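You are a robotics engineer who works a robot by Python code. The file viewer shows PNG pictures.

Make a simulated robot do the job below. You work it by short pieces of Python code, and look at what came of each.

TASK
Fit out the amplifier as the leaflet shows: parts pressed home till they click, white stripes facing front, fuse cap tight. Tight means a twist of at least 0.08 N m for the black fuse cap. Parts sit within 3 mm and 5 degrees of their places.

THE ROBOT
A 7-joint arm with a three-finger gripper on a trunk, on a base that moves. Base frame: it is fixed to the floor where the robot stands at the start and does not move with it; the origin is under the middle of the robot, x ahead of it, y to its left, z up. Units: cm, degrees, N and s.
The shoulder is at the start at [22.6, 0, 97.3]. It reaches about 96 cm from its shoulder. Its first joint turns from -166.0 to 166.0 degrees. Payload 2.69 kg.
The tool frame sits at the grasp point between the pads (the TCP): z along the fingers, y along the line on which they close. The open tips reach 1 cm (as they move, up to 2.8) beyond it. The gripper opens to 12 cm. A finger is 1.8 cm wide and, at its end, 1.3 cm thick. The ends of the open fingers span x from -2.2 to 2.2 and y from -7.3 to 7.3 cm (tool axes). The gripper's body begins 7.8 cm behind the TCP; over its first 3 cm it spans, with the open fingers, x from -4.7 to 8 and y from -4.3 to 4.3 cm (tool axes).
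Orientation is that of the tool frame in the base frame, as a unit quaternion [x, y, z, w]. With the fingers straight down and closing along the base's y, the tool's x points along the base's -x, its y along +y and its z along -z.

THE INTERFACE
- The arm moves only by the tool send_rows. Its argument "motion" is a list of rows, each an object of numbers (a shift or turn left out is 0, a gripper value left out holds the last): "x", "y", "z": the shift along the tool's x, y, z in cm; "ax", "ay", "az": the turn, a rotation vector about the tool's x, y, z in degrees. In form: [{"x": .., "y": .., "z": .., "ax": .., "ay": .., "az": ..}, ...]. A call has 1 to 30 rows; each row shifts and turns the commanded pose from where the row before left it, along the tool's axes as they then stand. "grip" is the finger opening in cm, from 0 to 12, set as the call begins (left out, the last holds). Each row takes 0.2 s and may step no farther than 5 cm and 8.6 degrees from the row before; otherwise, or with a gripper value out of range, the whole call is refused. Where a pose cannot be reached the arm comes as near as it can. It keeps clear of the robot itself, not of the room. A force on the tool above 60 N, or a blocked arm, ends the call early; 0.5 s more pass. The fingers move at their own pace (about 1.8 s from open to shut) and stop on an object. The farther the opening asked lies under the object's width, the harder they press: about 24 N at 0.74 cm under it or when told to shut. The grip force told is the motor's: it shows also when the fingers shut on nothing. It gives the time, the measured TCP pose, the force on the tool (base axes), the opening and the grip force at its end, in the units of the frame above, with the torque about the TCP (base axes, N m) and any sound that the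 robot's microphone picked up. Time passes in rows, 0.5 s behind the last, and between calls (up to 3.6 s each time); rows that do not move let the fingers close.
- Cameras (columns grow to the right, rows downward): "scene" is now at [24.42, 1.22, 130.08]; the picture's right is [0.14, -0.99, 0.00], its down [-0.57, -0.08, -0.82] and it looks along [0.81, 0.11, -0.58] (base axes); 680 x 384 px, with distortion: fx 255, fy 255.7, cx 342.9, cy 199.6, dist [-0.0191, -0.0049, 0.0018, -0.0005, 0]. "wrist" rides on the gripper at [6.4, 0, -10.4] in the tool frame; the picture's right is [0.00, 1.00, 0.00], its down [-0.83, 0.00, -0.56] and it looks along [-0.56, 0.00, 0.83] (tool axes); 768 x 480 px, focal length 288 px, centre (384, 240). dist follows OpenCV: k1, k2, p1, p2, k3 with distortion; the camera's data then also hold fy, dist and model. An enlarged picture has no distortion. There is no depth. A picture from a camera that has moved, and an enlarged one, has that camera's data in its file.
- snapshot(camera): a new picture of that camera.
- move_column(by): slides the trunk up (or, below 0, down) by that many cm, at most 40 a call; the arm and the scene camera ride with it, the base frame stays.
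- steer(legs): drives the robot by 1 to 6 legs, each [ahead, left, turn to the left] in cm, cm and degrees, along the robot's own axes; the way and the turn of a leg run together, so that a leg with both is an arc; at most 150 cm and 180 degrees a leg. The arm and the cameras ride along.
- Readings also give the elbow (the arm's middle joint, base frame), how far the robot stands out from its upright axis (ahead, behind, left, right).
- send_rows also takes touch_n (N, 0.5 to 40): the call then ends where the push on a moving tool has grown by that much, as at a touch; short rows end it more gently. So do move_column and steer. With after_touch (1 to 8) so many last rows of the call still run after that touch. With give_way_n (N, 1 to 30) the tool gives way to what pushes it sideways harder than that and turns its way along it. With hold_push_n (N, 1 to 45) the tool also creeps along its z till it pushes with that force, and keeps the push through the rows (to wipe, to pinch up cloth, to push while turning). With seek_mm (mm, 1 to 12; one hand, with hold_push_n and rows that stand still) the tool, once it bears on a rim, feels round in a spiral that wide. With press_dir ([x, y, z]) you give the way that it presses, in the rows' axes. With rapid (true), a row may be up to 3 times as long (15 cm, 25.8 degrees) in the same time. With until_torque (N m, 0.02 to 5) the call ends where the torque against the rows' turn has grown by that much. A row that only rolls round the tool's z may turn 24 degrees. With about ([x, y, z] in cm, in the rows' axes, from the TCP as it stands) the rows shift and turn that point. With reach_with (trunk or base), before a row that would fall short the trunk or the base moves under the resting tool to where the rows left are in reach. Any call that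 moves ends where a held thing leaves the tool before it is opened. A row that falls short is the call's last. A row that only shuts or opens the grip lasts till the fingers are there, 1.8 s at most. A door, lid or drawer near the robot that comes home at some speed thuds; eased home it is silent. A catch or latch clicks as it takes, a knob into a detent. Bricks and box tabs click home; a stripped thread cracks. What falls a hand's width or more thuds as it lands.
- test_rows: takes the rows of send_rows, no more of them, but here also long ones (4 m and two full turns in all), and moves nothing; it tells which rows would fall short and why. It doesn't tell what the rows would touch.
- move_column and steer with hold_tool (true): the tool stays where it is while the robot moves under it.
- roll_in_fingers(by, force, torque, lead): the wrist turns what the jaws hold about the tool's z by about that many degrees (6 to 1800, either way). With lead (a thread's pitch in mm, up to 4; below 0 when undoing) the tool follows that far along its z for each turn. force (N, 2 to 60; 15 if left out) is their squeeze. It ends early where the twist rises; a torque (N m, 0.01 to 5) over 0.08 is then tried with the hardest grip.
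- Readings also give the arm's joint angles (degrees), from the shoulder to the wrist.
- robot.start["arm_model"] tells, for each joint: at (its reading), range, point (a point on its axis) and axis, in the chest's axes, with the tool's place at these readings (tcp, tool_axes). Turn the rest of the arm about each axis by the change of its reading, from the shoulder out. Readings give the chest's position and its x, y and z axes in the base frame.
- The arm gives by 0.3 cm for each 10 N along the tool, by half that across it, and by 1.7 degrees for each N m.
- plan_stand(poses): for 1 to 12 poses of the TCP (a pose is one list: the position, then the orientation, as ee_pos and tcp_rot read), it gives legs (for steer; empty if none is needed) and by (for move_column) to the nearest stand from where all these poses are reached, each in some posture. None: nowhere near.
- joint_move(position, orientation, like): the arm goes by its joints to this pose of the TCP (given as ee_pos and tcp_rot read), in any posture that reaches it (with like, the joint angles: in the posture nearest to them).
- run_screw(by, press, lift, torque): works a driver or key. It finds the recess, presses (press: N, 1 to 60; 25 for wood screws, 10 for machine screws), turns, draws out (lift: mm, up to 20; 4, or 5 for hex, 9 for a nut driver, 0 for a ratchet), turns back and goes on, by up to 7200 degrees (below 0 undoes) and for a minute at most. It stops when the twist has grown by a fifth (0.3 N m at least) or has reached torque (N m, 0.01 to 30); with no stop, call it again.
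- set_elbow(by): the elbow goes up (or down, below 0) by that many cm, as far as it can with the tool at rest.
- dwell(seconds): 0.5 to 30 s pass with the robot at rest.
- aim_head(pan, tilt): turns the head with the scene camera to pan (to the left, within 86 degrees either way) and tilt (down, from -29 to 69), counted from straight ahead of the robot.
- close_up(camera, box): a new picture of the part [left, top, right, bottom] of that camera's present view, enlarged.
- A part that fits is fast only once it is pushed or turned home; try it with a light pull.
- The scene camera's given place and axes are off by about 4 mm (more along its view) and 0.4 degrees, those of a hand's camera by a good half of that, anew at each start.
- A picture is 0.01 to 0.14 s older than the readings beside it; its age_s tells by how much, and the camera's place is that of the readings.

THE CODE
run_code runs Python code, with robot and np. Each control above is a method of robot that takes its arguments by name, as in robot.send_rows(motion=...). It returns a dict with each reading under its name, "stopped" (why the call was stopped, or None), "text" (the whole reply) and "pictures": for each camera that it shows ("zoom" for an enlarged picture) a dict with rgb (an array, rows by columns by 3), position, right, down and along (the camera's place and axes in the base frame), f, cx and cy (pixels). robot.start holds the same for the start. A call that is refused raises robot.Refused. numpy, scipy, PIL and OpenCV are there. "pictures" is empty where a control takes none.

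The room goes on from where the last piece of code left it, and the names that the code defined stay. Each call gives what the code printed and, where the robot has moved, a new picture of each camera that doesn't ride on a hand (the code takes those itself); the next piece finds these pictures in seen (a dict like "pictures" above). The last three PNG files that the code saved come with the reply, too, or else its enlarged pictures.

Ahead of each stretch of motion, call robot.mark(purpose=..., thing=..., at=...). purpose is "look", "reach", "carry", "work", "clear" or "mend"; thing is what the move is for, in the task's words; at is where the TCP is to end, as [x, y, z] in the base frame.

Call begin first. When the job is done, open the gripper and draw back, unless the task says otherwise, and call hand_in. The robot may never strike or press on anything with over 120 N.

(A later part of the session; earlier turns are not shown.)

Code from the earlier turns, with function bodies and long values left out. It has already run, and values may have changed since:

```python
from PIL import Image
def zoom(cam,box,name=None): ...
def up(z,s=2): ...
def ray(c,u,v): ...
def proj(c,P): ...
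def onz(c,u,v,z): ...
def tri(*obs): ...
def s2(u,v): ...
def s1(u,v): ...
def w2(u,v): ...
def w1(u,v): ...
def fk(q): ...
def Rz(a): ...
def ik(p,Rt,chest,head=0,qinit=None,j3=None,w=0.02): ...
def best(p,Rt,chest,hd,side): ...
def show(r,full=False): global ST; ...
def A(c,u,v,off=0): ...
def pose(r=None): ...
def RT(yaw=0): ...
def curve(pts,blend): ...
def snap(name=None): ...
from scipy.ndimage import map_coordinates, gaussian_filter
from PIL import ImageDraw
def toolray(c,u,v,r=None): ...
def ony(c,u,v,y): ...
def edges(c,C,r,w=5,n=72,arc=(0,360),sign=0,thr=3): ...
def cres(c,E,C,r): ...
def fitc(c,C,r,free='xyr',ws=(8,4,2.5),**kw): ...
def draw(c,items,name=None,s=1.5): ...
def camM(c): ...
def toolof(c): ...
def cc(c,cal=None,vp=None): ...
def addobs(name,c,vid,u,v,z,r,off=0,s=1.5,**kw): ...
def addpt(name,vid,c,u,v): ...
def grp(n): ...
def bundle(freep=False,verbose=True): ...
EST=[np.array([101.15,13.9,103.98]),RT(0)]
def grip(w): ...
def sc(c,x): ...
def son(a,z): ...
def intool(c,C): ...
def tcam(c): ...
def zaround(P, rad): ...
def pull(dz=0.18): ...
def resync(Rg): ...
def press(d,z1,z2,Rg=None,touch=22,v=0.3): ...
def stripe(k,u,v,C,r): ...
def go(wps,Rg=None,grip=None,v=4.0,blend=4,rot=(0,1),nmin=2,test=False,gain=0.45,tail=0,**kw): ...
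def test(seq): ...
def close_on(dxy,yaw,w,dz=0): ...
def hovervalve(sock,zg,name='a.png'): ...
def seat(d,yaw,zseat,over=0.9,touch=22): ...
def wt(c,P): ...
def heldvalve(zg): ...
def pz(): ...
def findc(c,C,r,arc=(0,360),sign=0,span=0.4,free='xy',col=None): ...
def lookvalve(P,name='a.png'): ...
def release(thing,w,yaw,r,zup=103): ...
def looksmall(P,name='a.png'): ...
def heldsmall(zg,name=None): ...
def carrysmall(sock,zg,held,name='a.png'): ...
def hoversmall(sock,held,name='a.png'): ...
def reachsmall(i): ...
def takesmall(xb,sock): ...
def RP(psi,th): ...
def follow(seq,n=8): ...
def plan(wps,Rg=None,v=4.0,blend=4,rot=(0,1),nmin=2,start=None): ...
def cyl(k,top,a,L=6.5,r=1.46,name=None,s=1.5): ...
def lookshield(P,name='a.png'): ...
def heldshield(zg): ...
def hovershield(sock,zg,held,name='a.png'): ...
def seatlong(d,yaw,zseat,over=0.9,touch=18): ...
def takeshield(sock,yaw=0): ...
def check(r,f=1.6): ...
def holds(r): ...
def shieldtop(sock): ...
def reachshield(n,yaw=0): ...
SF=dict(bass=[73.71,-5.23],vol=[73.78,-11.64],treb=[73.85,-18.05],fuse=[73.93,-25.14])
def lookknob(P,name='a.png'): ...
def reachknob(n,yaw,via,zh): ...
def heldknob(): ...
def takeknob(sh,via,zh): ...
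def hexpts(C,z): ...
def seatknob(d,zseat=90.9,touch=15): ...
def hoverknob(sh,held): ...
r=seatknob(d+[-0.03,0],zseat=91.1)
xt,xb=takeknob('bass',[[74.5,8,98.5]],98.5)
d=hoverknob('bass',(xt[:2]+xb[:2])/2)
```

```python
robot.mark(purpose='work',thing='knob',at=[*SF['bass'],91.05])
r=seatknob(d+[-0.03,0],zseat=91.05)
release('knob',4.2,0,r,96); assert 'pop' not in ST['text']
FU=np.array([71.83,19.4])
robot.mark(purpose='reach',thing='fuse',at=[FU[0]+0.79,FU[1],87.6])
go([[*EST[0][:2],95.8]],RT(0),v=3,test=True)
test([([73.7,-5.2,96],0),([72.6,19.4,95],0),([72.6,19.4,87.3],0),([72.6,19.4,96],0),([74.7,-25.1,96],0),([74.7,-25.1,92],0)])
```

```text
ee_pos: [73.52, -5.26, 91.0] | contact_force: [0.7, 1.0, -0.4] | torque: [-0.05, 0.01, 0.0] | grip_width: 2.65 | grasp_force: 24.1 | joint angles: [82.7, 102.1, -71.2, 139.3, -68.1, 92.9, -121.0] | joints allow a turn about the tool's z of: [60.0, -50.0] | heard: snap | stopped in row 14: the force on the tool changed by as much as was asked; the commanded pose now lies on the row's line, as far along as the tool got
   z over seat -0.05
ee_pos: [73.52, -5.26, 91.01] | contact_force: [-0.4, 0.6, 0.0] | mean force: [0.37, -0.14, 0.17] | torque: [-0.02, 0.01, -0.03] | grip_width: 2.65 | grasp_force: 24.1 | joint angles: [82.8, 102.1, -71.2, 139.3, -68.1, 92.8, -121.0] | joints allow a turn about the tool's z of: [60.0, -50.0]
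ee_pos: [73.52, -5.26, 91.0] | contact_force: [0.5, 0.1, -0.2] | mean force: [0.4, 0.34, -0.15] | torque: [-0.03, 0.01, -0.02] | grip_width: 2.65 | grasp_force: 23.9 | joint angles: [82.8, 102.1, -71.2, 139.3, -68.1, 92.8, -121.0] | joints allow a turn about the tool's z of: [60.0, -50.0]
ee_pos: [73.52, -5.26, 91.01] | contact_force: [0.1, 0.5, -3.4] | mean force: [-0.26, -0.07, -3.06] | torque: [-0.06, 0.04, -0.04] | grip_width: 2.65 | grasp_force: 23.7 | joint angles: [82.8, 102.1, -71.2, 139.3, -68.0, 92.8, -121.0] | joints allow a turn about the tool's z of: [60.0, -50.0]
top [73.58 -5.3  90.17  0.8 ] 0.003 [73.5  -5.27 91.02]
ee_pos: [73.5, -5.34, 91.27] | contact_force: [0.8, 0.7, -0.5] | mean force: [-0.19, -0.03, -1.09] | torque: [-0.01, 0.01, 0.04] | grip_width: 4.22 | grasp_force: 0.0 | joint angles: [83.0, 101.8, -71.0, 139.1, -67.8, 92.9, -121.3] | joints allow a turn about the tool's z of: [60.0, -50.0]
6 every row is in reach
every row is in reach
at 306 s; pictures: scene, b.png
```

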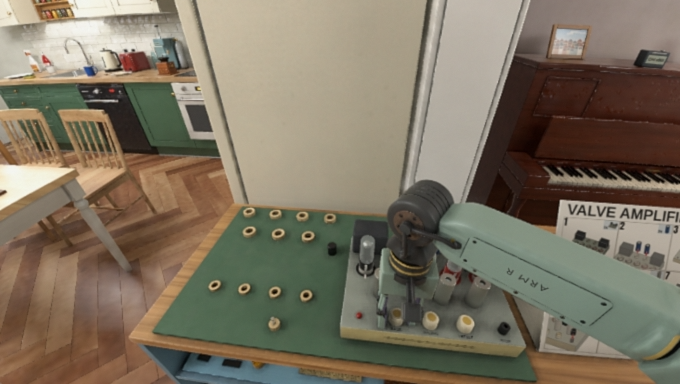

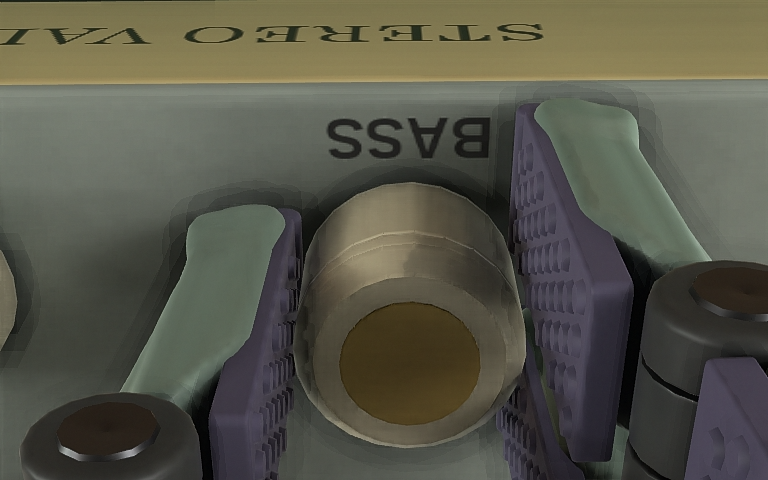

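```python
go([[*EST[0][:2],96],[FU[0]+0.79,FU[1],95],[FU[0]+0.79,FU[1],90.2]],RT(0),v=4,blend=[1.5,3])
P1=zoom('wrist',[312,130,456,220]); P2=zoom('wrist',[310,175,374,280]); P3=zoom('wrist',[410,150,490,300]); k=cc(P1); print(k['tool'][0],ST['grip_width'])
xs,E,m=findc(k,[*FU,83.96],1.13,free='xyr',span=.3,arc=(100,260)); print('stand',xs,m)
xf,E,m=findc(k,[*FU,86.0],0.3,free='xyr',span=.3); print('fuse',xf,m)
draw(k,[xs,xf],'a.png')
Image.fromarray(np.vstack([up(P2,1.5),up(P3,1.5)])).save('b.png')
```

```text
ee_pos: [72.69, 19.65, 90.25] | contact_force: [0.3, 0.2, 0.4] | torque: [0.02, -0.03, 0.0] | grip_width: 4.22 | grasp_force: 0.0 | joint angles: [35.0, 108.2, -78.6, 132.1, -69.3, 86.0, -81.8] | joints allow a turn about the tool's z of: [260.0, -90.0]
   off target [ 0.1   0.15 -0.03] [ 0.03 -0.34  0.1 ]
[72.75 19.44 90.1 ] 4.22
stand [71.98 19.31 83.96  1.1 ] 0.00265982504774398
fuse [71.95 19.3  86.    0.31] 0.0035129496389036396
at 310 s; pictures: scene, a.png, b.png
```

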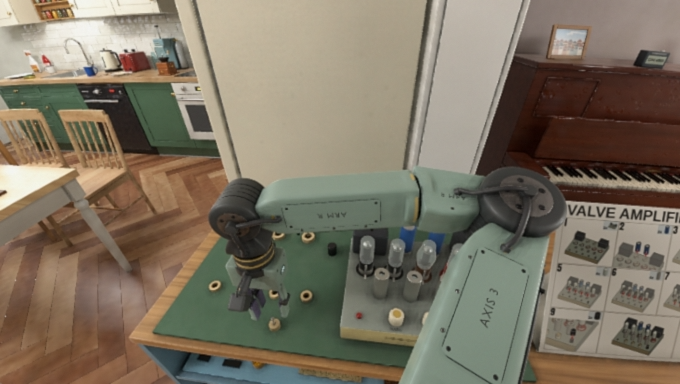

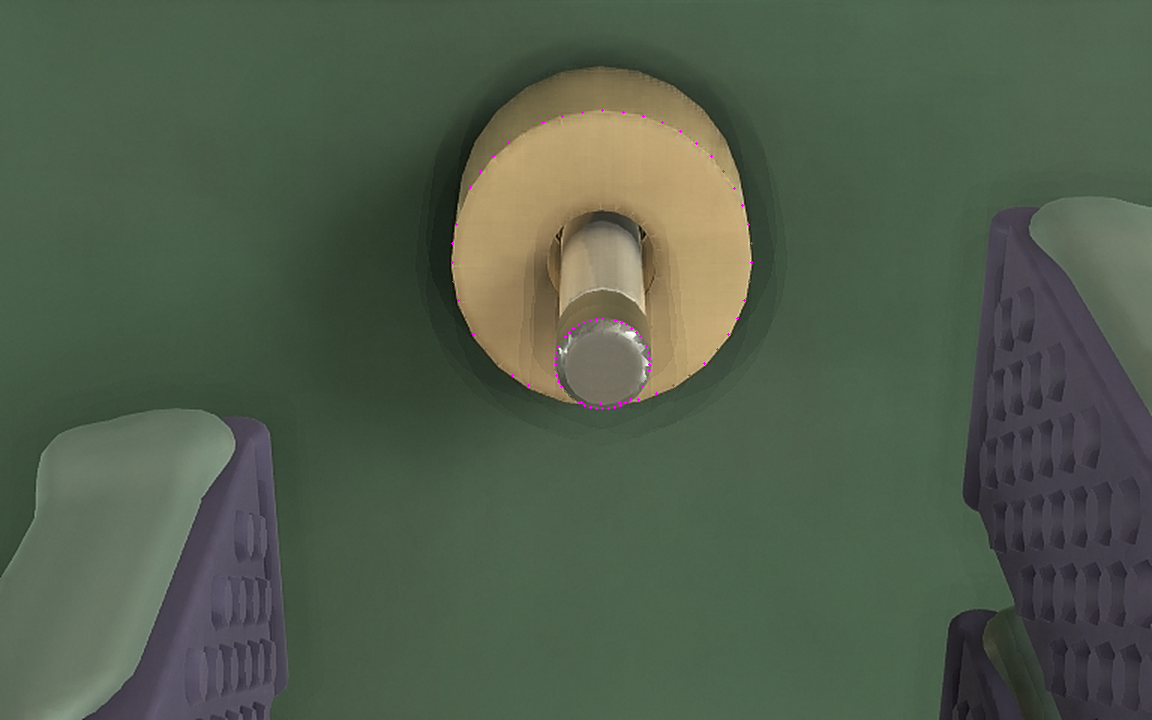

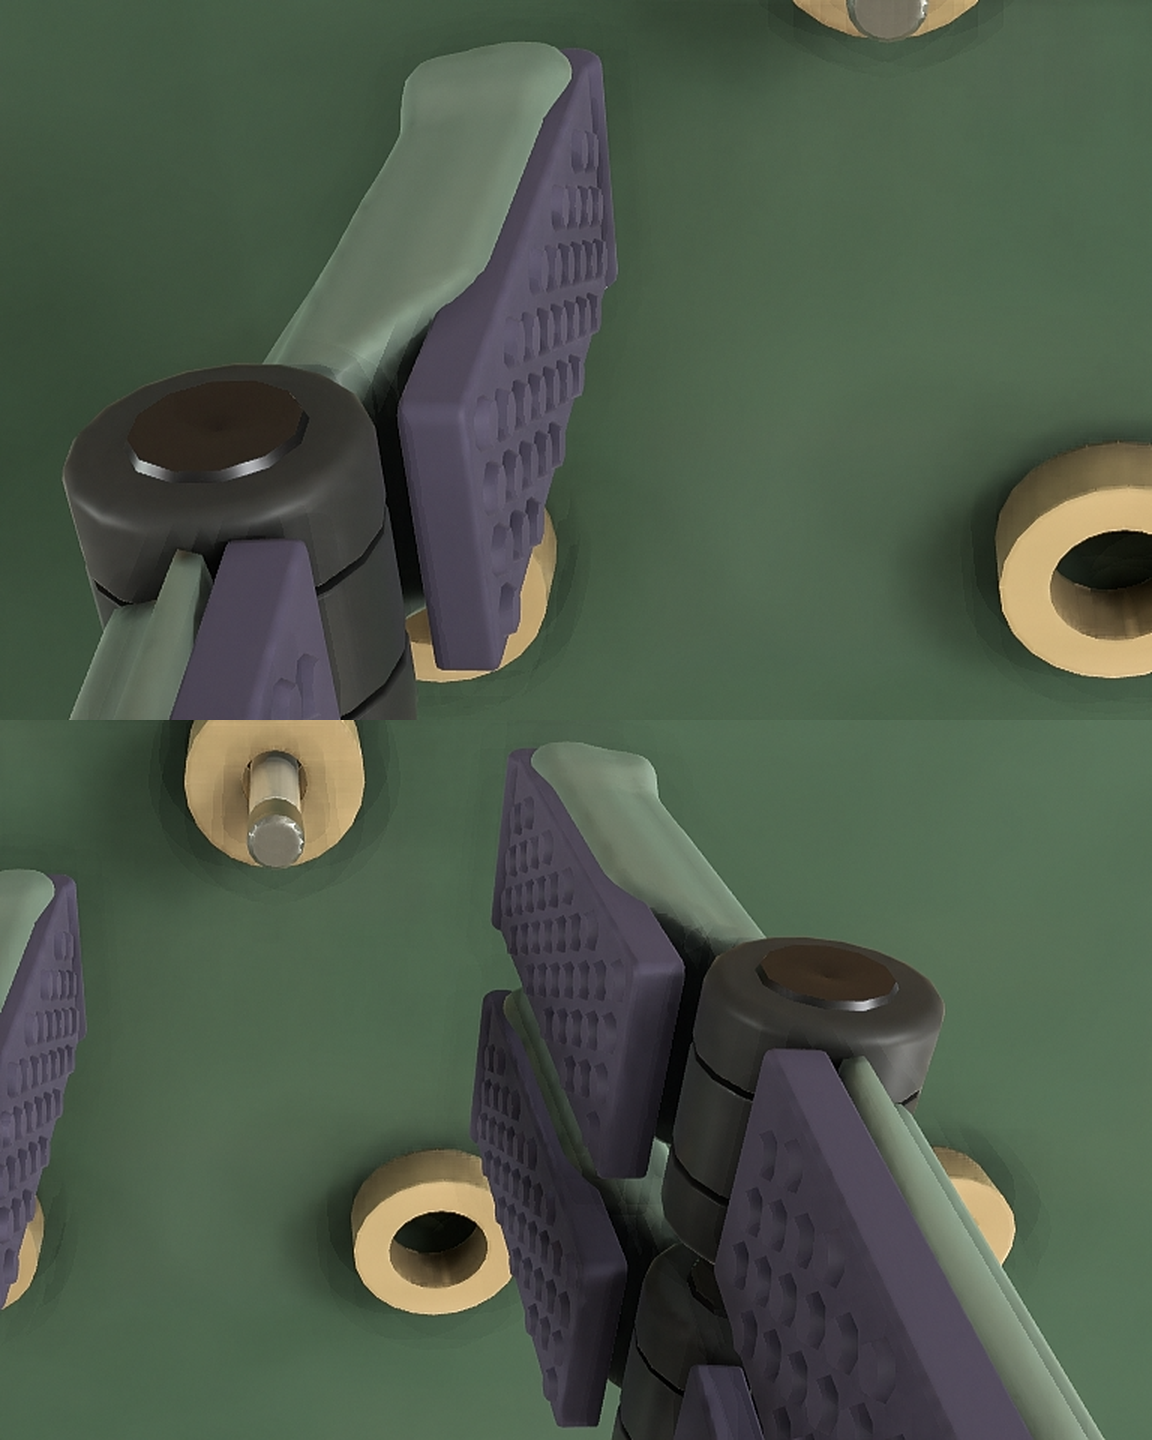

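```python
def padpt(c,u,v,s,w=4.22,yc=-0.04):
    o,d=ray(tcam(c),u/1.5,v/1.5); y=s*(w/2+0.03)+yc; return (o+d*(y-o[1])/d[1]).round(2)
for n,c_,u,v,s in [('th tip near',P1,269,420,-1),('th tip far',P1,289,694,-1),('f1 tip near',P1,992,211,1),('f1 tip far',P1,963,509,1),('f2 tip near',P1,949,613,1),('th up near',P2,469,407,-1),('th up far',P2,499,669,-1),('f1 up near',P3,636,249,1),('f1 up far',P3,599,457,1),('f2 up near',P3,582,546,1),('f2 up far',P3,557,705,1)]:
    print(n,padpt(c_,u,v,s))
print('fuse in hand frame',wt(P1,xf[:3]),wt(P1,xs[:3]))
```

```text
th tip near [-0.99 -2.18 -2.75]
th tip far [ 0.85 -2.18 -2.64]
f1 tip near [-2.23  2.1  -2.85]
f1 tip far [-0.36  2.1  -2.84]
f2 tip near [ 0.44  2.1  -2.97]
th up near [-1.38 -2.18  2.52]
th up far [ 0.14 -2.18  2.64]
f1 up near [-2.51  2.1   2.44]
f1 up far [-0.85  2.1   2.38]
f2 up near [0.   2.1  2.32]
f2 up far [1.62 2.1  2.34]
fuse in hand frame [-0.82 -0.15 -4.09] [-0.81 -0.14 -6.13]
at 310 s; pictures: none, as the robot has not moved
```

```python
tg=EST[0][:2]+np.array([-0.82+0.73,-0.15+0.04])
go([[*tg,89.3],[*tg,87.72]],RT(0),v=0.6,blend=0.4,grip=1.8,tail=2)
P4=zoom('wrist',[324,145,452,225]); k=cc(P4); print(k['tool'][0],ST['grip_width'])
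xs,E,m=findc(k,[71.93,19.35,83.96],1.1,span=.3,arc=(130,230)); print('stand',xs,m,wt(P4,xs[:3]))
xf,E,m=findc(k,[71.93,19.35,86.0],0.31,free='xy',span=.3); print('fuse',xf,m,wt(P4,xf[:3]))
draw(k,[xs,xf],'a.png')
S9=zoom('scene',[245,295,305,340],'b.png')
```

```text
ee_pos: [72.47, 19.28, 87.58] | contact_force: [0.7, -0.1, -0.6] | mean force: [0.16, -0.04, -0.49] | torque: [-0.02, 0.0, 0.01] | grip_width: 1.86 | grasp_force: 0.0 | joint angles: [34.6, 106.7, -82.2, 133.2, -72.5, 84.2, -81.2] | joints allow a turn about the tool's z of: [260.0, -90.0]
   off target [-0.06 -0.07 -0.16] [-0.13  0.16  0.08]
[72.55 19.28 87.55] 1.86
stand [71.87 19.25 83.96  1.1 ] 0.002690164088001268 [-0.67 -0.03 -3.59]
fuse [71.81 19.25 86.    0.31] 0.0037237316586043456 [-0.74 -0.03 -1.55]
at 311 s; pictures: scene, a.png, b.png
```

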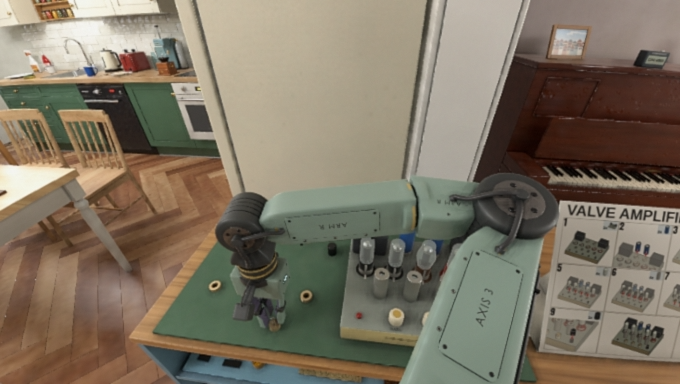

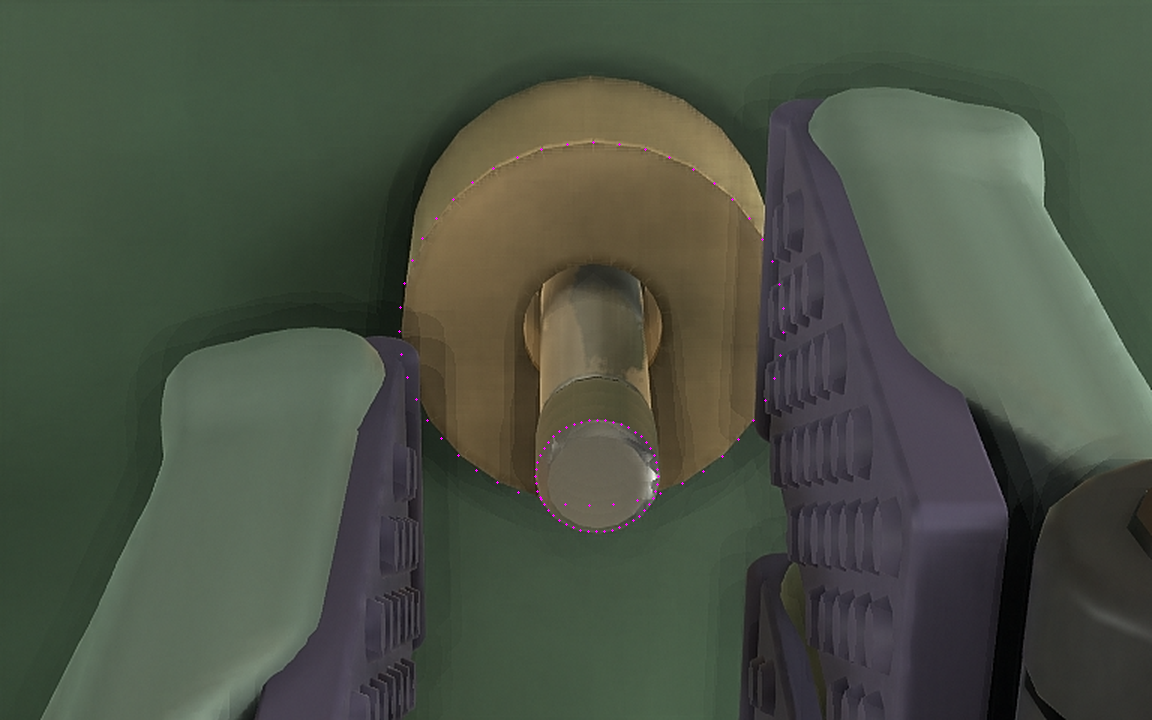

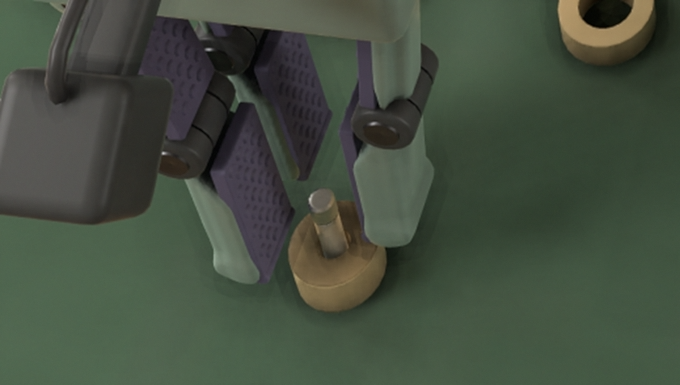

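```python
def at(c,u,v,z): return onz(tcam(c),u/1.5,v/1.5,z)
for z in (-2.4,-2.6,-2.8,-3.0):
    g1=(at(P1,976,367,z)[1]-at(P1,280,565,z)[1]); g2=(at(P4,763,275,z)[1]-at(P4,422.5,500,z)[1])
    print(z,'gap-w',round(g1-4.22,3),round(g2-1.86,3),'| th near',at(P4,405,337,z)[0].round(2),'th far',at(P4,420,649,z)[0].round(2),'f1 near',at(P4,790,100,z)[0].round(2),'f1 far',at(P4,762,440,z)[0].round(2),'f2 near',at(P4,765,554,z)[0].round(2))
T=tcam(P4)
for z in (-1.45,-1.55,-1.65): print(z,fitc(T,[-0.72,-0.03,z],0.31,free='xyr',ws=(5,3,2))[0])
print(findc(T,[-0.67,-0.03,-3.59],1.1,free='xyz',arc=(110,250),span=.1)[0])
```

```text
-2.4 gap-w -0.07 -0.062 | th near -1.14 th far 0.74 f1 near -2.39 f1 far -0.55 f2 near 0.14
-2.6 gap-w -0.005 -0.033 | th near -1.05 th far 0.85 f1 near -2.32 f1 far -0.45 f2 near 0.24
-2.8 gap-w 0.059 -0.005 | th near -0.97 th far 0.96 f1 near -2.26 f1 far -0.36 f2 near 0.34
-3.0 gap-w 0.124 0.023 | th near -0.89 th far 1.07 f1 near -2.2 f1 far -0.27 f2 near 0.45
-1.45 [-0.73 -0.04 -1.45  0.29]
-1.55 [-0.74 -0.03 -1.55  0.31]
-1.65 [-0.7  -0.04 -1.65  0.3 ]
[-0.8  -0.05 -3.24  1.1 ]
at 311 s; pictures: none, as the robot has not moved
```

```python
robot.mark(purpose='reach',thing='fuse',at=[float(EST[0][0]),float(EST[0][1]),87.8])
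go([EST[0]+[0,0,0.18]],RT(0),grip=0.2,nmin=1,tail=4)
P5=zoom('wrist',[324,145,452,225],'a.png'); k=cc(P5); print(k['tool'][0],ST['grip_width'])
S9=zoom('scene',[245,295,305,340],'b.png')
```

```text
ee_pos: [72.57, 19.42, 87.8] | contact_force: [0.5, 0.5, -0.2] | mean force: [-0.12, -0.14, 0.02] | torque: [-0.01, 0.01, 0.02] | grip_width: 0.64 | grasp_force: 23.3 | joint angles: [34.6, 106.8, -82.0, 133.2, -72.3, 84.3, -81.2] | joints allow a turn about the tool's z of: [260.0, -90.0]
   off target [ 0.05  0.05 -0.05] [-0.11  0.16  0.07]
[72.62 19.32 87.77] 0.64
at 313 s; pictures: scene, a.png, b.png
```

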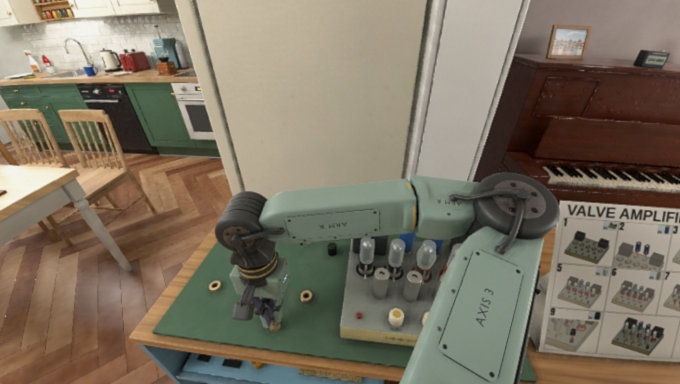

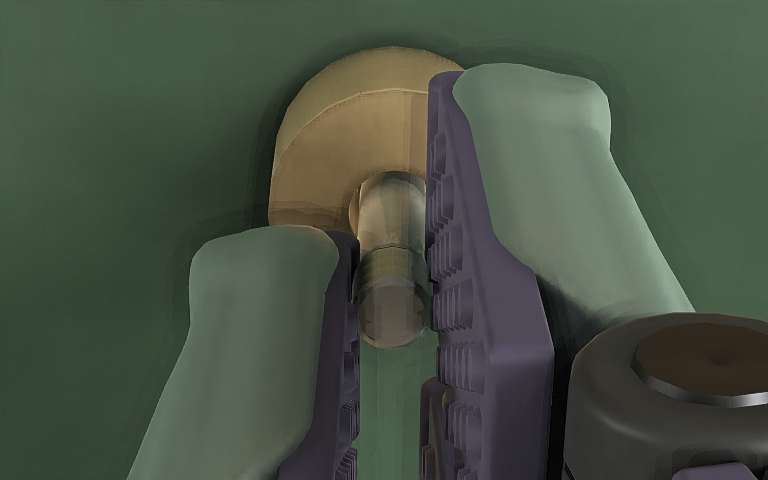

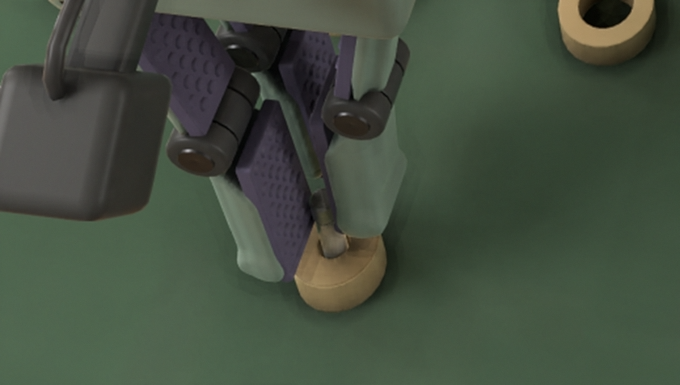

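```python
zg=pz(); print(zg)
robot.mark(purpose='carry',thing='fuse',at=[SF['fuse'][0]+0.7,SF['fuse'][1],92.6])
hx=np.array(SF['fuse'])+[0.70,0.04]
go([[*EST[0][:2],97.5],[74,0,97.5],[*hx,97.5],[*hx,zg+6.67+0.75]],RT(0),v=4,blend=[4,6,1.2])
P6=zoom('wrist',[324,125,452,225],'a.png'); k=cc(P6); print(k['tool'][0],ST['grip_width'])
S9=zoom('scene',[470,290,540,350],'b.png')
```

```text
87.78486049748827
ee_pos: [74.39, -25.21, 95.23] | contact_force: [0.1, -0.4, 0.0] | torque: [0.0, -0.01, 0.02] | grip_width: 0.64 | grasp_force: 22.9 | joint angles: [101.5, 100.5, -70.2, 119.7, -70.8, 101.5, -158.1] | joints allow a turn about the tool's z of: [80.0, -10.0]
   off target [-0.16 -0.08  0.04] [-0.08  0.05  0.08]
[ 74.55 -25.14  95.26] 0.64
at 317 s; pictures: scene, a.png, b.png
```

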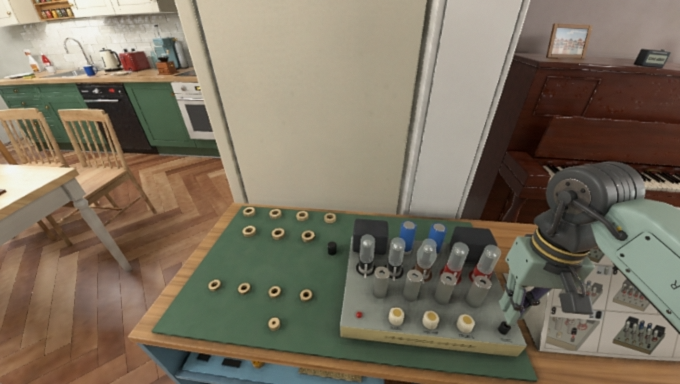

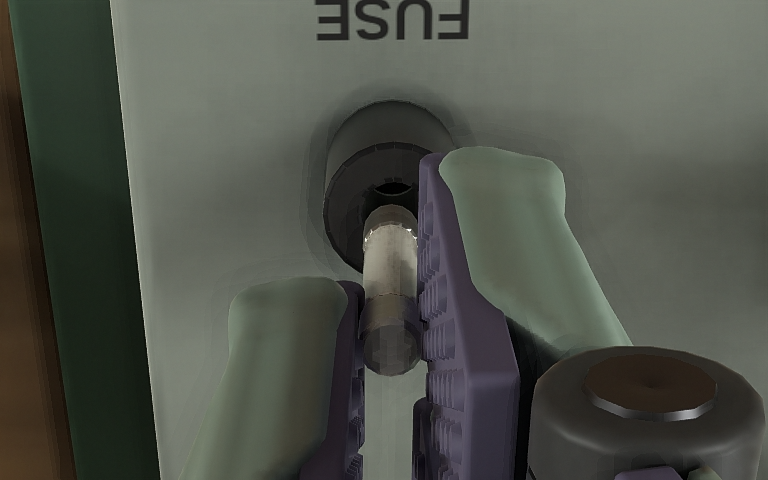

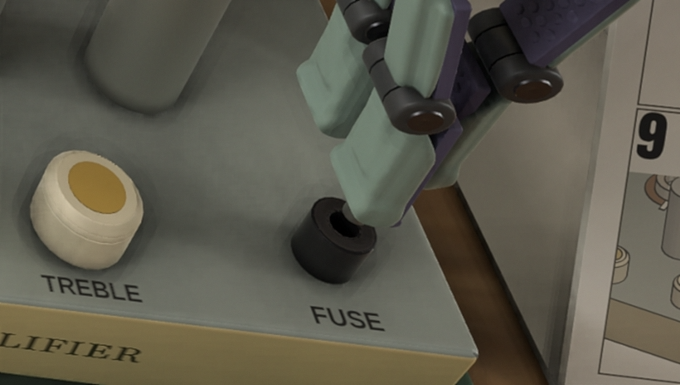

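```python
P7=zoom('wrist',[350,138,430,205]); T=tcam(P7); p=cc(P7)['tool'][0]; zt=(p[2]+pose()[0][2])/2
ft,E,m=findc(T,[-0.72,-0.03,86-zg-0.03],0.31,span=.15,arc=(-70,70)); print('fuse top',ft,m)
fb,E,m=findc(T,[-0.72,-0.03,83-zg+0.03],0.31,span=.2,arc=(115,245),sign=-1); print('fuse bottom',fb,m)
hf,E,m=findc(T,[-0.65,0,87.8-zt],0.85,span=.3,arc=(130,270),sign=1); print('holder foot',hf,m)
ht,E,m=findc(T,[*hf[:2],89.67-zt],0.85,span=.15,arc=(160,290)); print('holder top',ht,m)
im=draw(T,[ft,fb,hf,ht,[*ht[:3],0.39]]); Image.fromarray((255*(im/255.)**0.6).astype(np.uint8)).save('a.png')
```

```text
fuse top [-0.64 -0.06 -1.81  0.31] 0.0015891543838550959
fuse bottom [-0.71 -0.02 -4.75  0.31] 0.001416695550526731
holder foot [-0.58  0.02 -7.45  0.85] 0.004508552502100249
holder top [-0.62  0.02 -5.58  0.85] 0.0017286427792863601
at 317 s; pictures: a.png
```

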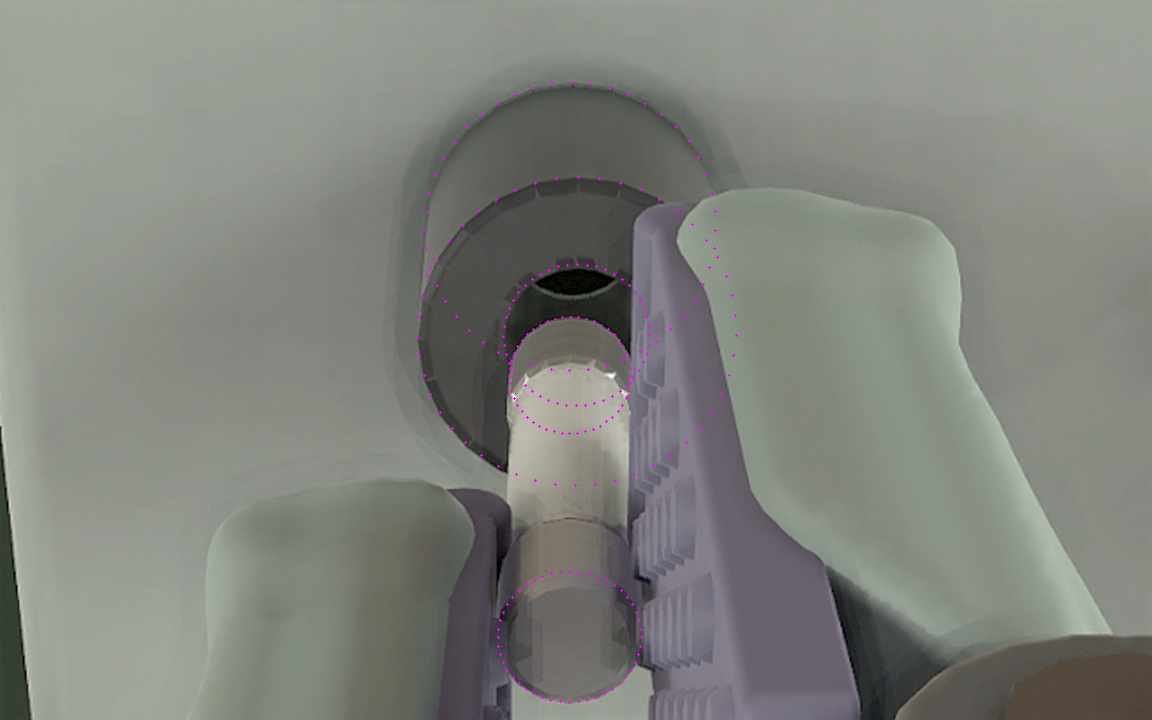

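```python
robot.mark(purpose='work',thing='fuse',at=[SF['fuse'][0]+0.7,SF['fuse'][1],92.6])
tg=EST[0][:2]+[0.08,0.05]; z0=EST[0][2]
rows=plan([[*tg,z0-0.2]],RT(0),v=0.5,nmin=1,start=tuple(EST))+[{'z':0.15}]*6+[{'z':0.25}]*5+[{'z':0.12}]*6
r=robot.send_rows(motion=rows,touch_n=4); show(r); EST[:]=[pose(r)[0],RT(0)]
P7=zoom('wrist',[350,138,430,215],'a.png'); S9=zoom('scene',[470,290,540,350],'b.png')
```

```text
ee_pos: [74.55, -25.23, 94.51] | contact_force: [-0.6, 0.0, 0.8] | torque: [0.0, 0.05, 0.01] | grip_width: 0.64 | grasp_force: 23.0 | joint angles: [101.6, 99.7, -70.7, 120.0, -71.4, 100.9, -158.0] | joints allow a turn about the tool's z of: [80.0, -10.0] | stopped in row 6: the force on the tool changed by as much as was asked; the commanded pose now lies on the row's line, as far along as the tool got
at 319 s; pictures: scene, a.png, b.png
```

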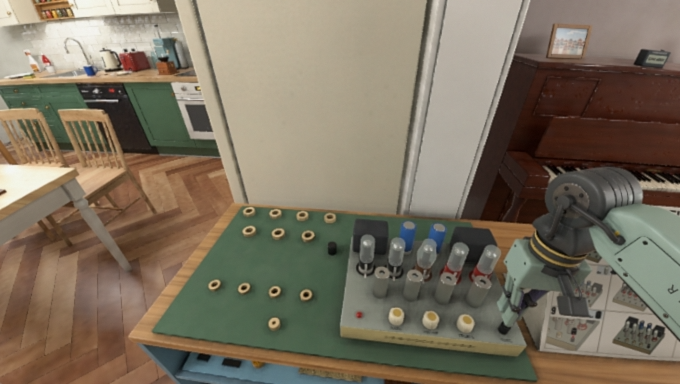

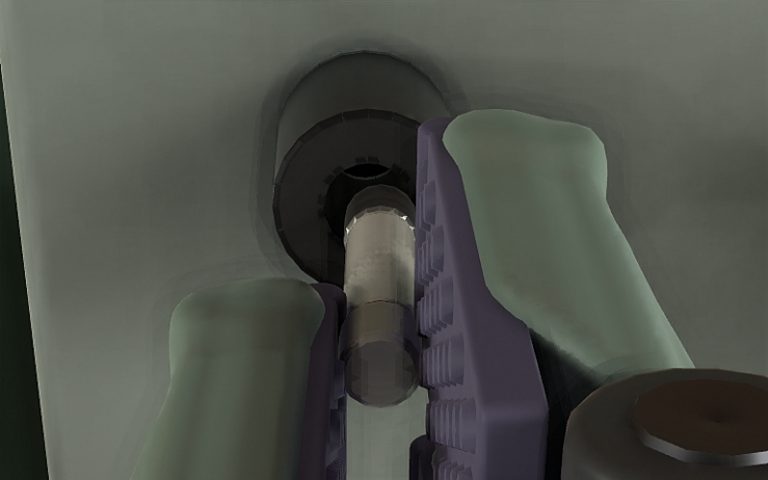

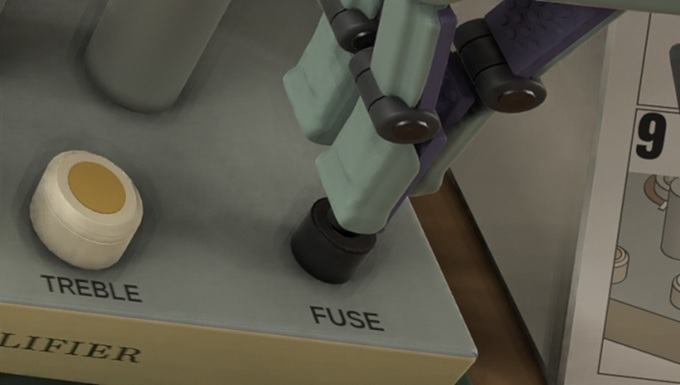

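```python
def fusefit(P7,zrim):
    T=tcam(P7)
    fb,E,m=findc(T,[-0.71,-0.02,-4.75],0.31,span=.1,arc=(115,245),sign=-1); print('fuse bottom',fb,m)
    hf,E,m=findc(T,[-0.75,-0.1,zrim-1.87],0.85,span=.3,arc=(130,270),sign=1); print('holder foot',hf,m)
    ht,E,m=findc(T,[*hf[:2],zrim],0.85,span=.15,arc=(160,290)); print('holder top',ht,m)
    im=draw(T,[fb,hf,ht,[*ht[:3],0.39]]); Image.fromarray((255*(im/255.)**0.6).astype(np.uint8)).save('a.png')
    return fb,ht
fb,ht=fusefit(P7,-4.79); print(ht[:2]-fb[:2])
```

```text
fuse bottom [-0.71 -0.02 -4.75  0.31] 0.0017131458401403732
holder foot [-0.78 -0.16 -6.66  0.85] 0.0044166471970987775
holder top [-0.82 -0.13 -4.79  0.85] 0.0022367205958745973
[-0.11 -0.1 ]
at 319 s; pictures: a.png
```

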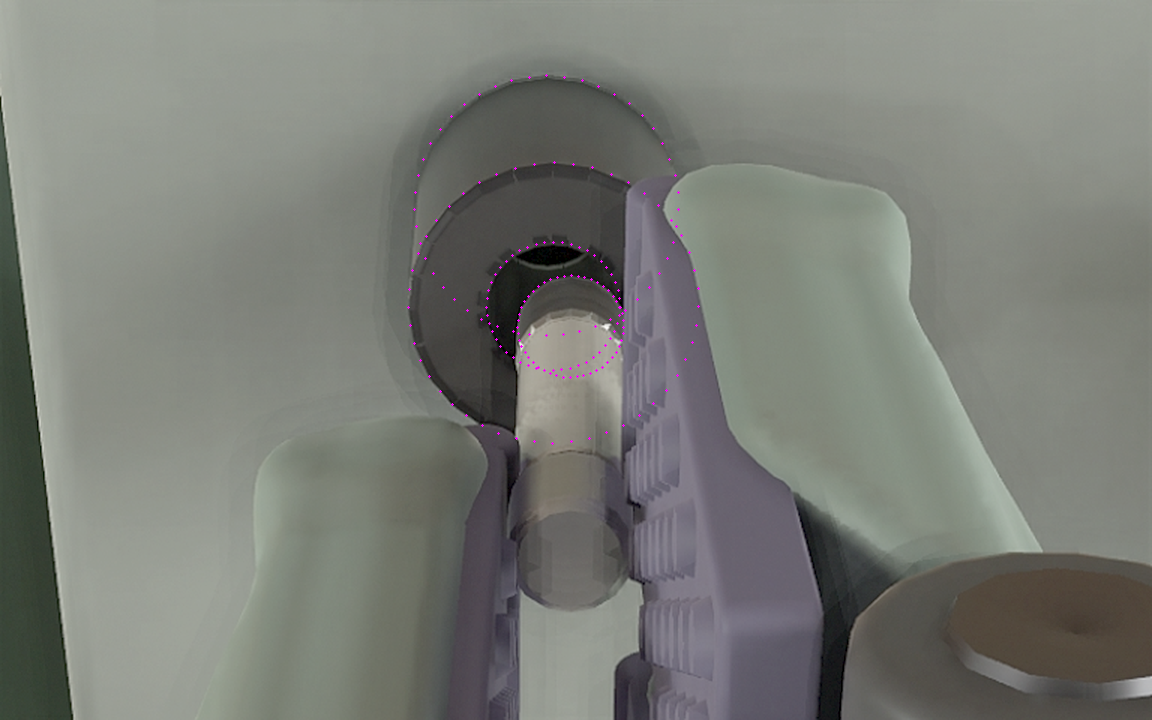

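```python
r=robot.send_rows(motion=[{'z':-0.08},{'x':0.11,'y':-0.10}]); show(r)
P8=zoom('wrist',[350,138,430,215]); fb,ht=fusefit(P8,-4.85); print(ht[:2]-fb[:2])
```

```text
ee_pos: [74.46, -25.19, 94.69] | contact_force: [0.1, -0.2, 0.7] | torque: [0.02, -0.02, 0.01] | grip_width: 0.64 | grasp_force: 23.4 | joint angles: [101.8, 99.7, -70.6, 120.0, -71.3, 101.0, -158.3] | joints allow a turn about the tool's z of: [80.0, -10.0]
fuse bottom [-0.71 -0.03 -4.75  0.31] 0.0014425148878733363
holder foot [-0.67 -0.06 -6.72  0.85] 0.003016618097202217
holder top [-0.71 -0.02 -4.85  0.85] 0.001960157450288491
[0. 0.]
at 320 s; pictures: scene, a.png
```

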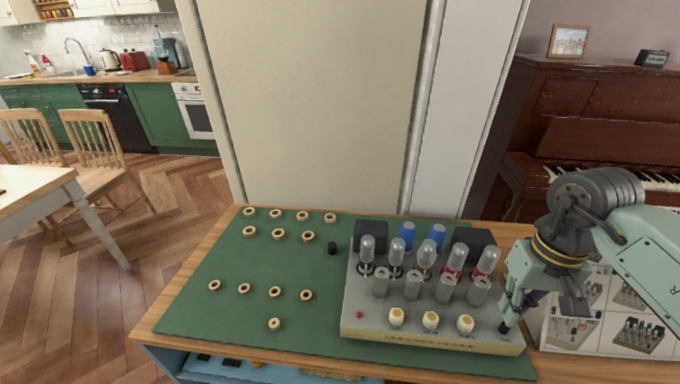

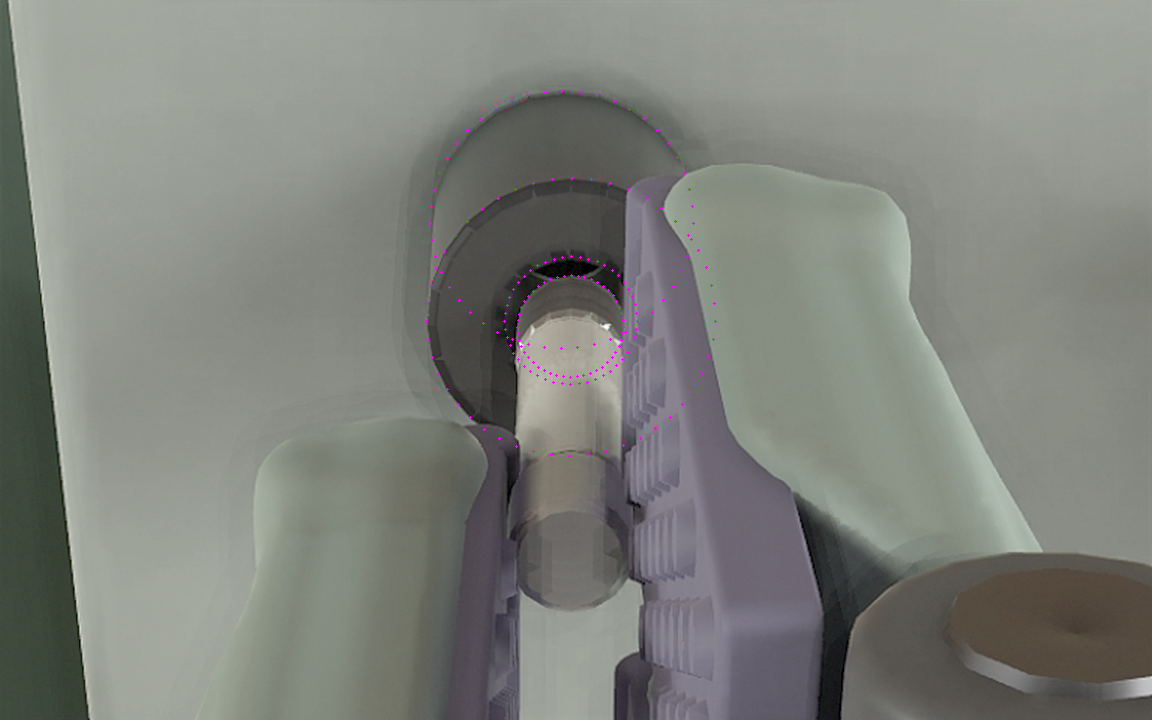

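```python
r=robot.send_rows(motion=[{'z':0.15}]*3+[{'z':0.25}]*4+[{'z':0.13}]*7,touch_n=7); show(r); EST[:]=[pose(r)[0],RT(0)]
P7=zoom('wrist',[345,138,435,225],'a.png'); S9=zoom('scene',[470,290,540,350],'b.png'); print(cc(P7)['tool'][0])
```

```text
ee_pos: [74.44, -25.26, 92.71] | contact_force: [0.1, -0.1, 1.1] | torque: [-0.01, -0.01, -0.01] | grip_width: 0.64 | grasp_force: 23.1 | joint angles: [102.1, 98.2, -72.6, 121.4, -73.4, 99.8, -157.9] | joints allow a turn about the tool's z of: [100.0, -10.0] | stopped in row 14: the force on the tool changed by as much as was asked; the commanded pose now lies on the row's line, as far along as the tool got
[ 74.38 -25.16  92.64]
at 323 s; pictures: scene, a.png, b.png
```

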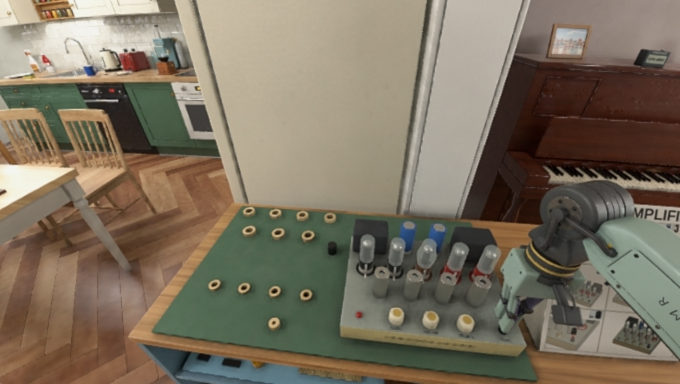

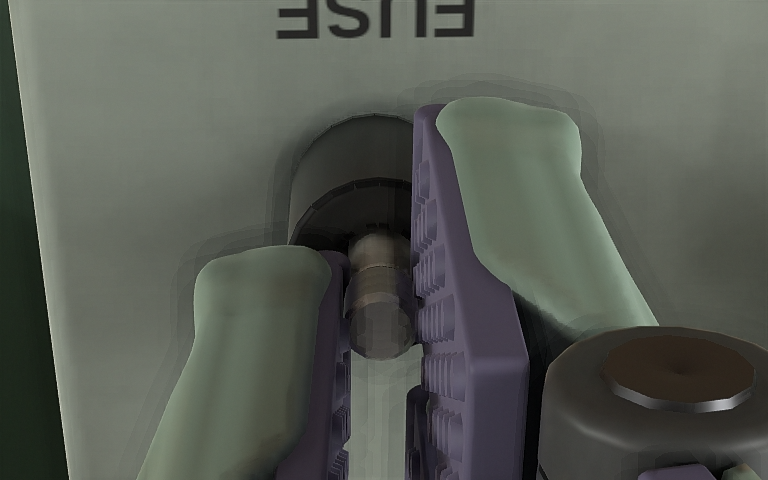

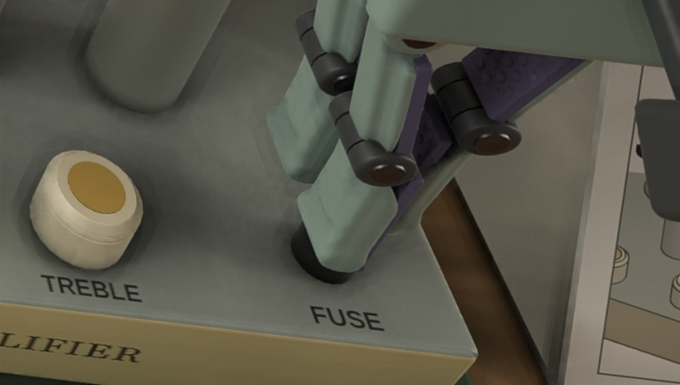

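```python
T=tcam(P7); print(findc(T,[-0.7,-0.03,-4.85],0.85,span=.2,arc=(150,260),sign=1,free='xyz')[0::2],findc(T,[-0.66,-0.05,-1.81],0.31,span=.15,arc=(-70,70))[0::2])
r=robot.send_rows(motion=[{'z':0.15}]*5,touch_n=15); show(r); EST[:]=[pose(r)[0],RT(0)]
P9=zoom('wrist',[345,138,435,225],'a.png'); T=tcam(P9); print(cc(P9)['tool'][0])
print(findc(T,[-0.7,-0.03,-4.85],0.85,span=.2,arc=(150,260),sign=1)[0::2],findc(T,[-0.66,-0.05,-1.81],0.31,span=.15,arc=(-70,70))[0::2])
```

```text
(array([-0.78, -0.09, -4.38,  0.85]), 0.0033097449652140787) (array([-0.65, -0.06, -1.81,  0.31]), 0.002374025745952607)
ee_pos: [74.45, -25.26, 92.7] | contact_force: [0.5, -0.2, 3.4] | torque: [0.0, 0.03, 0.01] | grip_width: 0.64 | grasp_force: 23.3 | joint angles: [102.1, 98.2, -72.5, 121.4, -73.5, 99.8, -157.9] | joints allow a turn about the tool's z of: [100.0, -10.0] | stopped in row 5: the force on the tool changed by as much as was asked; the commanded pose now lies on the row's line, as far along as the tool got
[ 74.38 -25.15  92.64]
(array([-0.64, -0.09, -4.85,  0.85]), 0.004272195574930027) (array([-0.65, -0.06, -1.81,  0.31]), 0.002036064646297908)
at 325 s; pictures: scene, a.png
```

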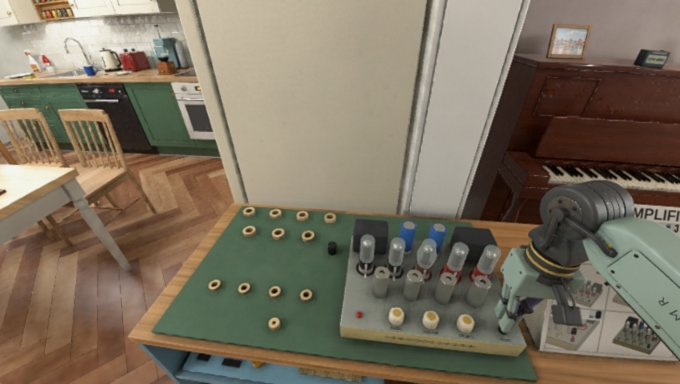

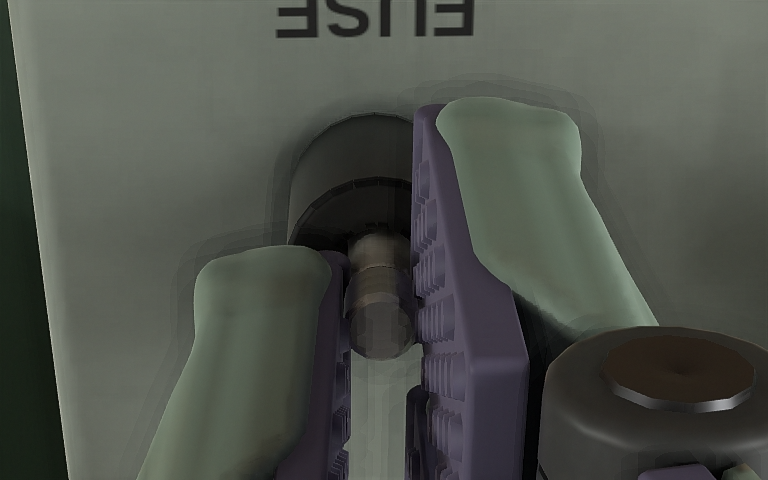

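```python
robot.mark(purpose='clear',thing='fuse',at=[74.5,-25.2,98])
grip(4.2); resync(RT(0))
P9=zoom('wrist',[335,138,445,235]); k=cc(P9); print(k['tool'][0])
ft,E,m=findc(k,[73.75,-25.2,90.85],0.31,span=.3); print('fuse',ft,m)
ht,E,m=findc(k,[73.75,-25.2,89.67],0.85,span=.3,free='xyz',arc=(60,300)); print('holder',ht,m)
im=draw(k,[ft,ht]); Image.fromarray((255*(im/255.)**0.6).astype(np.uint8)).save('a.png')
S9=zoom('scene',[470,290,540,350],'b.png')
```

```text
ee_pos: [74.43, -25.1, 92.72] | contact_force: [0.5, -0.4, -0.1] | mean force: [0.37, -0.04, 0.82] | torque: [0.0, 0.0, 0.01] | grip_width: 4.2 | grasp_force: 0.1 | joint angles: [102.1, 98.1, -72.6, 121.5, -73.6, 99.7, -157.9] | joints allow a turn about the tool's z of: [100.0, -10.0]
[ 74.47 -25.06  92.62]
fuse [ 73.87 -25.05  90.85   0.31] 0.005698283496122281
holder [ 73.88 -25.11  89.54   0.85] 0.0026825126778871056
at 326 s; pictures: scene, a.png, b.png
```

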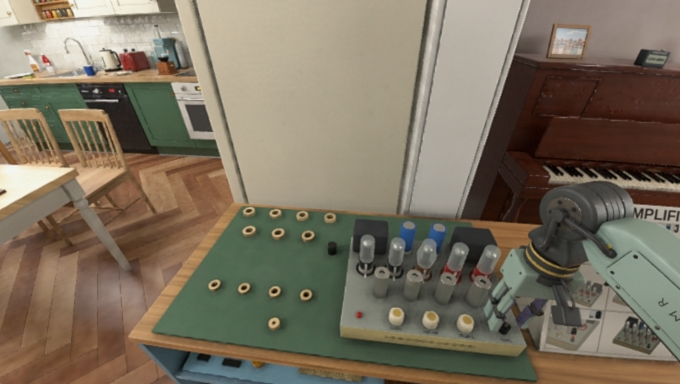

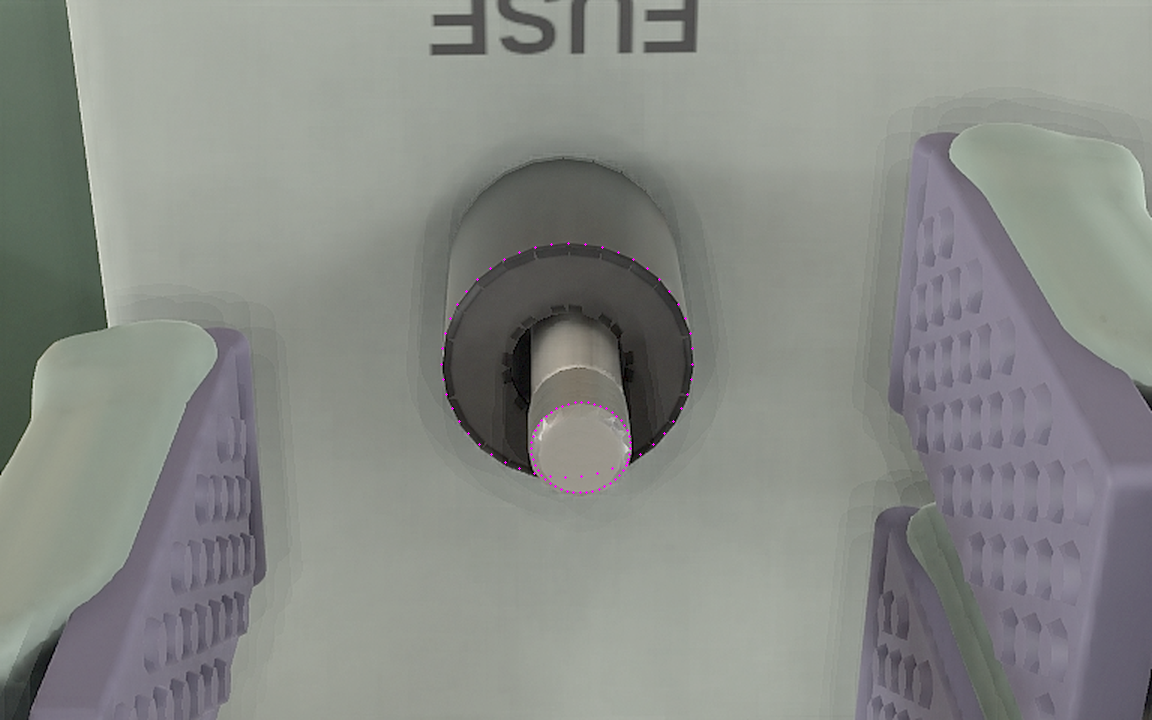

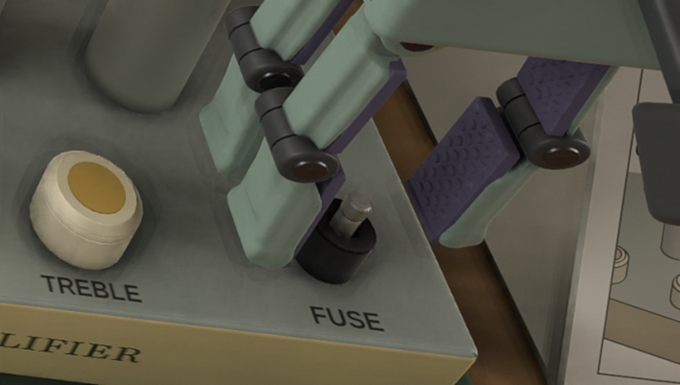

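```python
CAP=[93.8,10.77]
robot.mark(purpose='reach',thing='fuse cap',at=[*CAP,86.5])
go([[*EST[0][:2],103.5],[*CAP,103],[*CAP,90.5]],RT(0),v=4,blend=[4,4])
z=zaround([*CAP,85.2],2.2); k=cc(z); x,E,m=findc(k,[*CAP,85.9],1.08,span=.4,free='xyr'); print(x,m,k['tool'][0])
xb,E,m=findc(k,[*x[:2],83.0],1.22,span=.2,free='xyr',arc=(110,250),sign=1); print(xb,m)
im=draw(k,[x,xb]); Image.fromarray((255*(im/255.)**0.6).astype(np.uint8)).save('a.png')
```

```text
ee_pos: [93.98, 10.62, 90.4] | contact_force: [0.1, 0.9, 0.1] | torque: [0.03, -0.06, 0.0] | grip_width: 4.2 | grasp_force: 0.0 | joint angles: [39.2, 105.8, -86.9, 99.6, -73.9, 90.5, -119.1] | joints allow a turn about the tool's z of: [290.0, -50.0]
   off target [ 0.23 -0.23 -0.07] [-0.13  0.13  0.04]
[93.89 10.62 85.9   1.1 ] 0.004075539209261292 [94.07 10.46 90.45]
[93.9  10.61 83.    1.25] 0.0073531704520926056
at 331 s; pictures: scene, a.png
```

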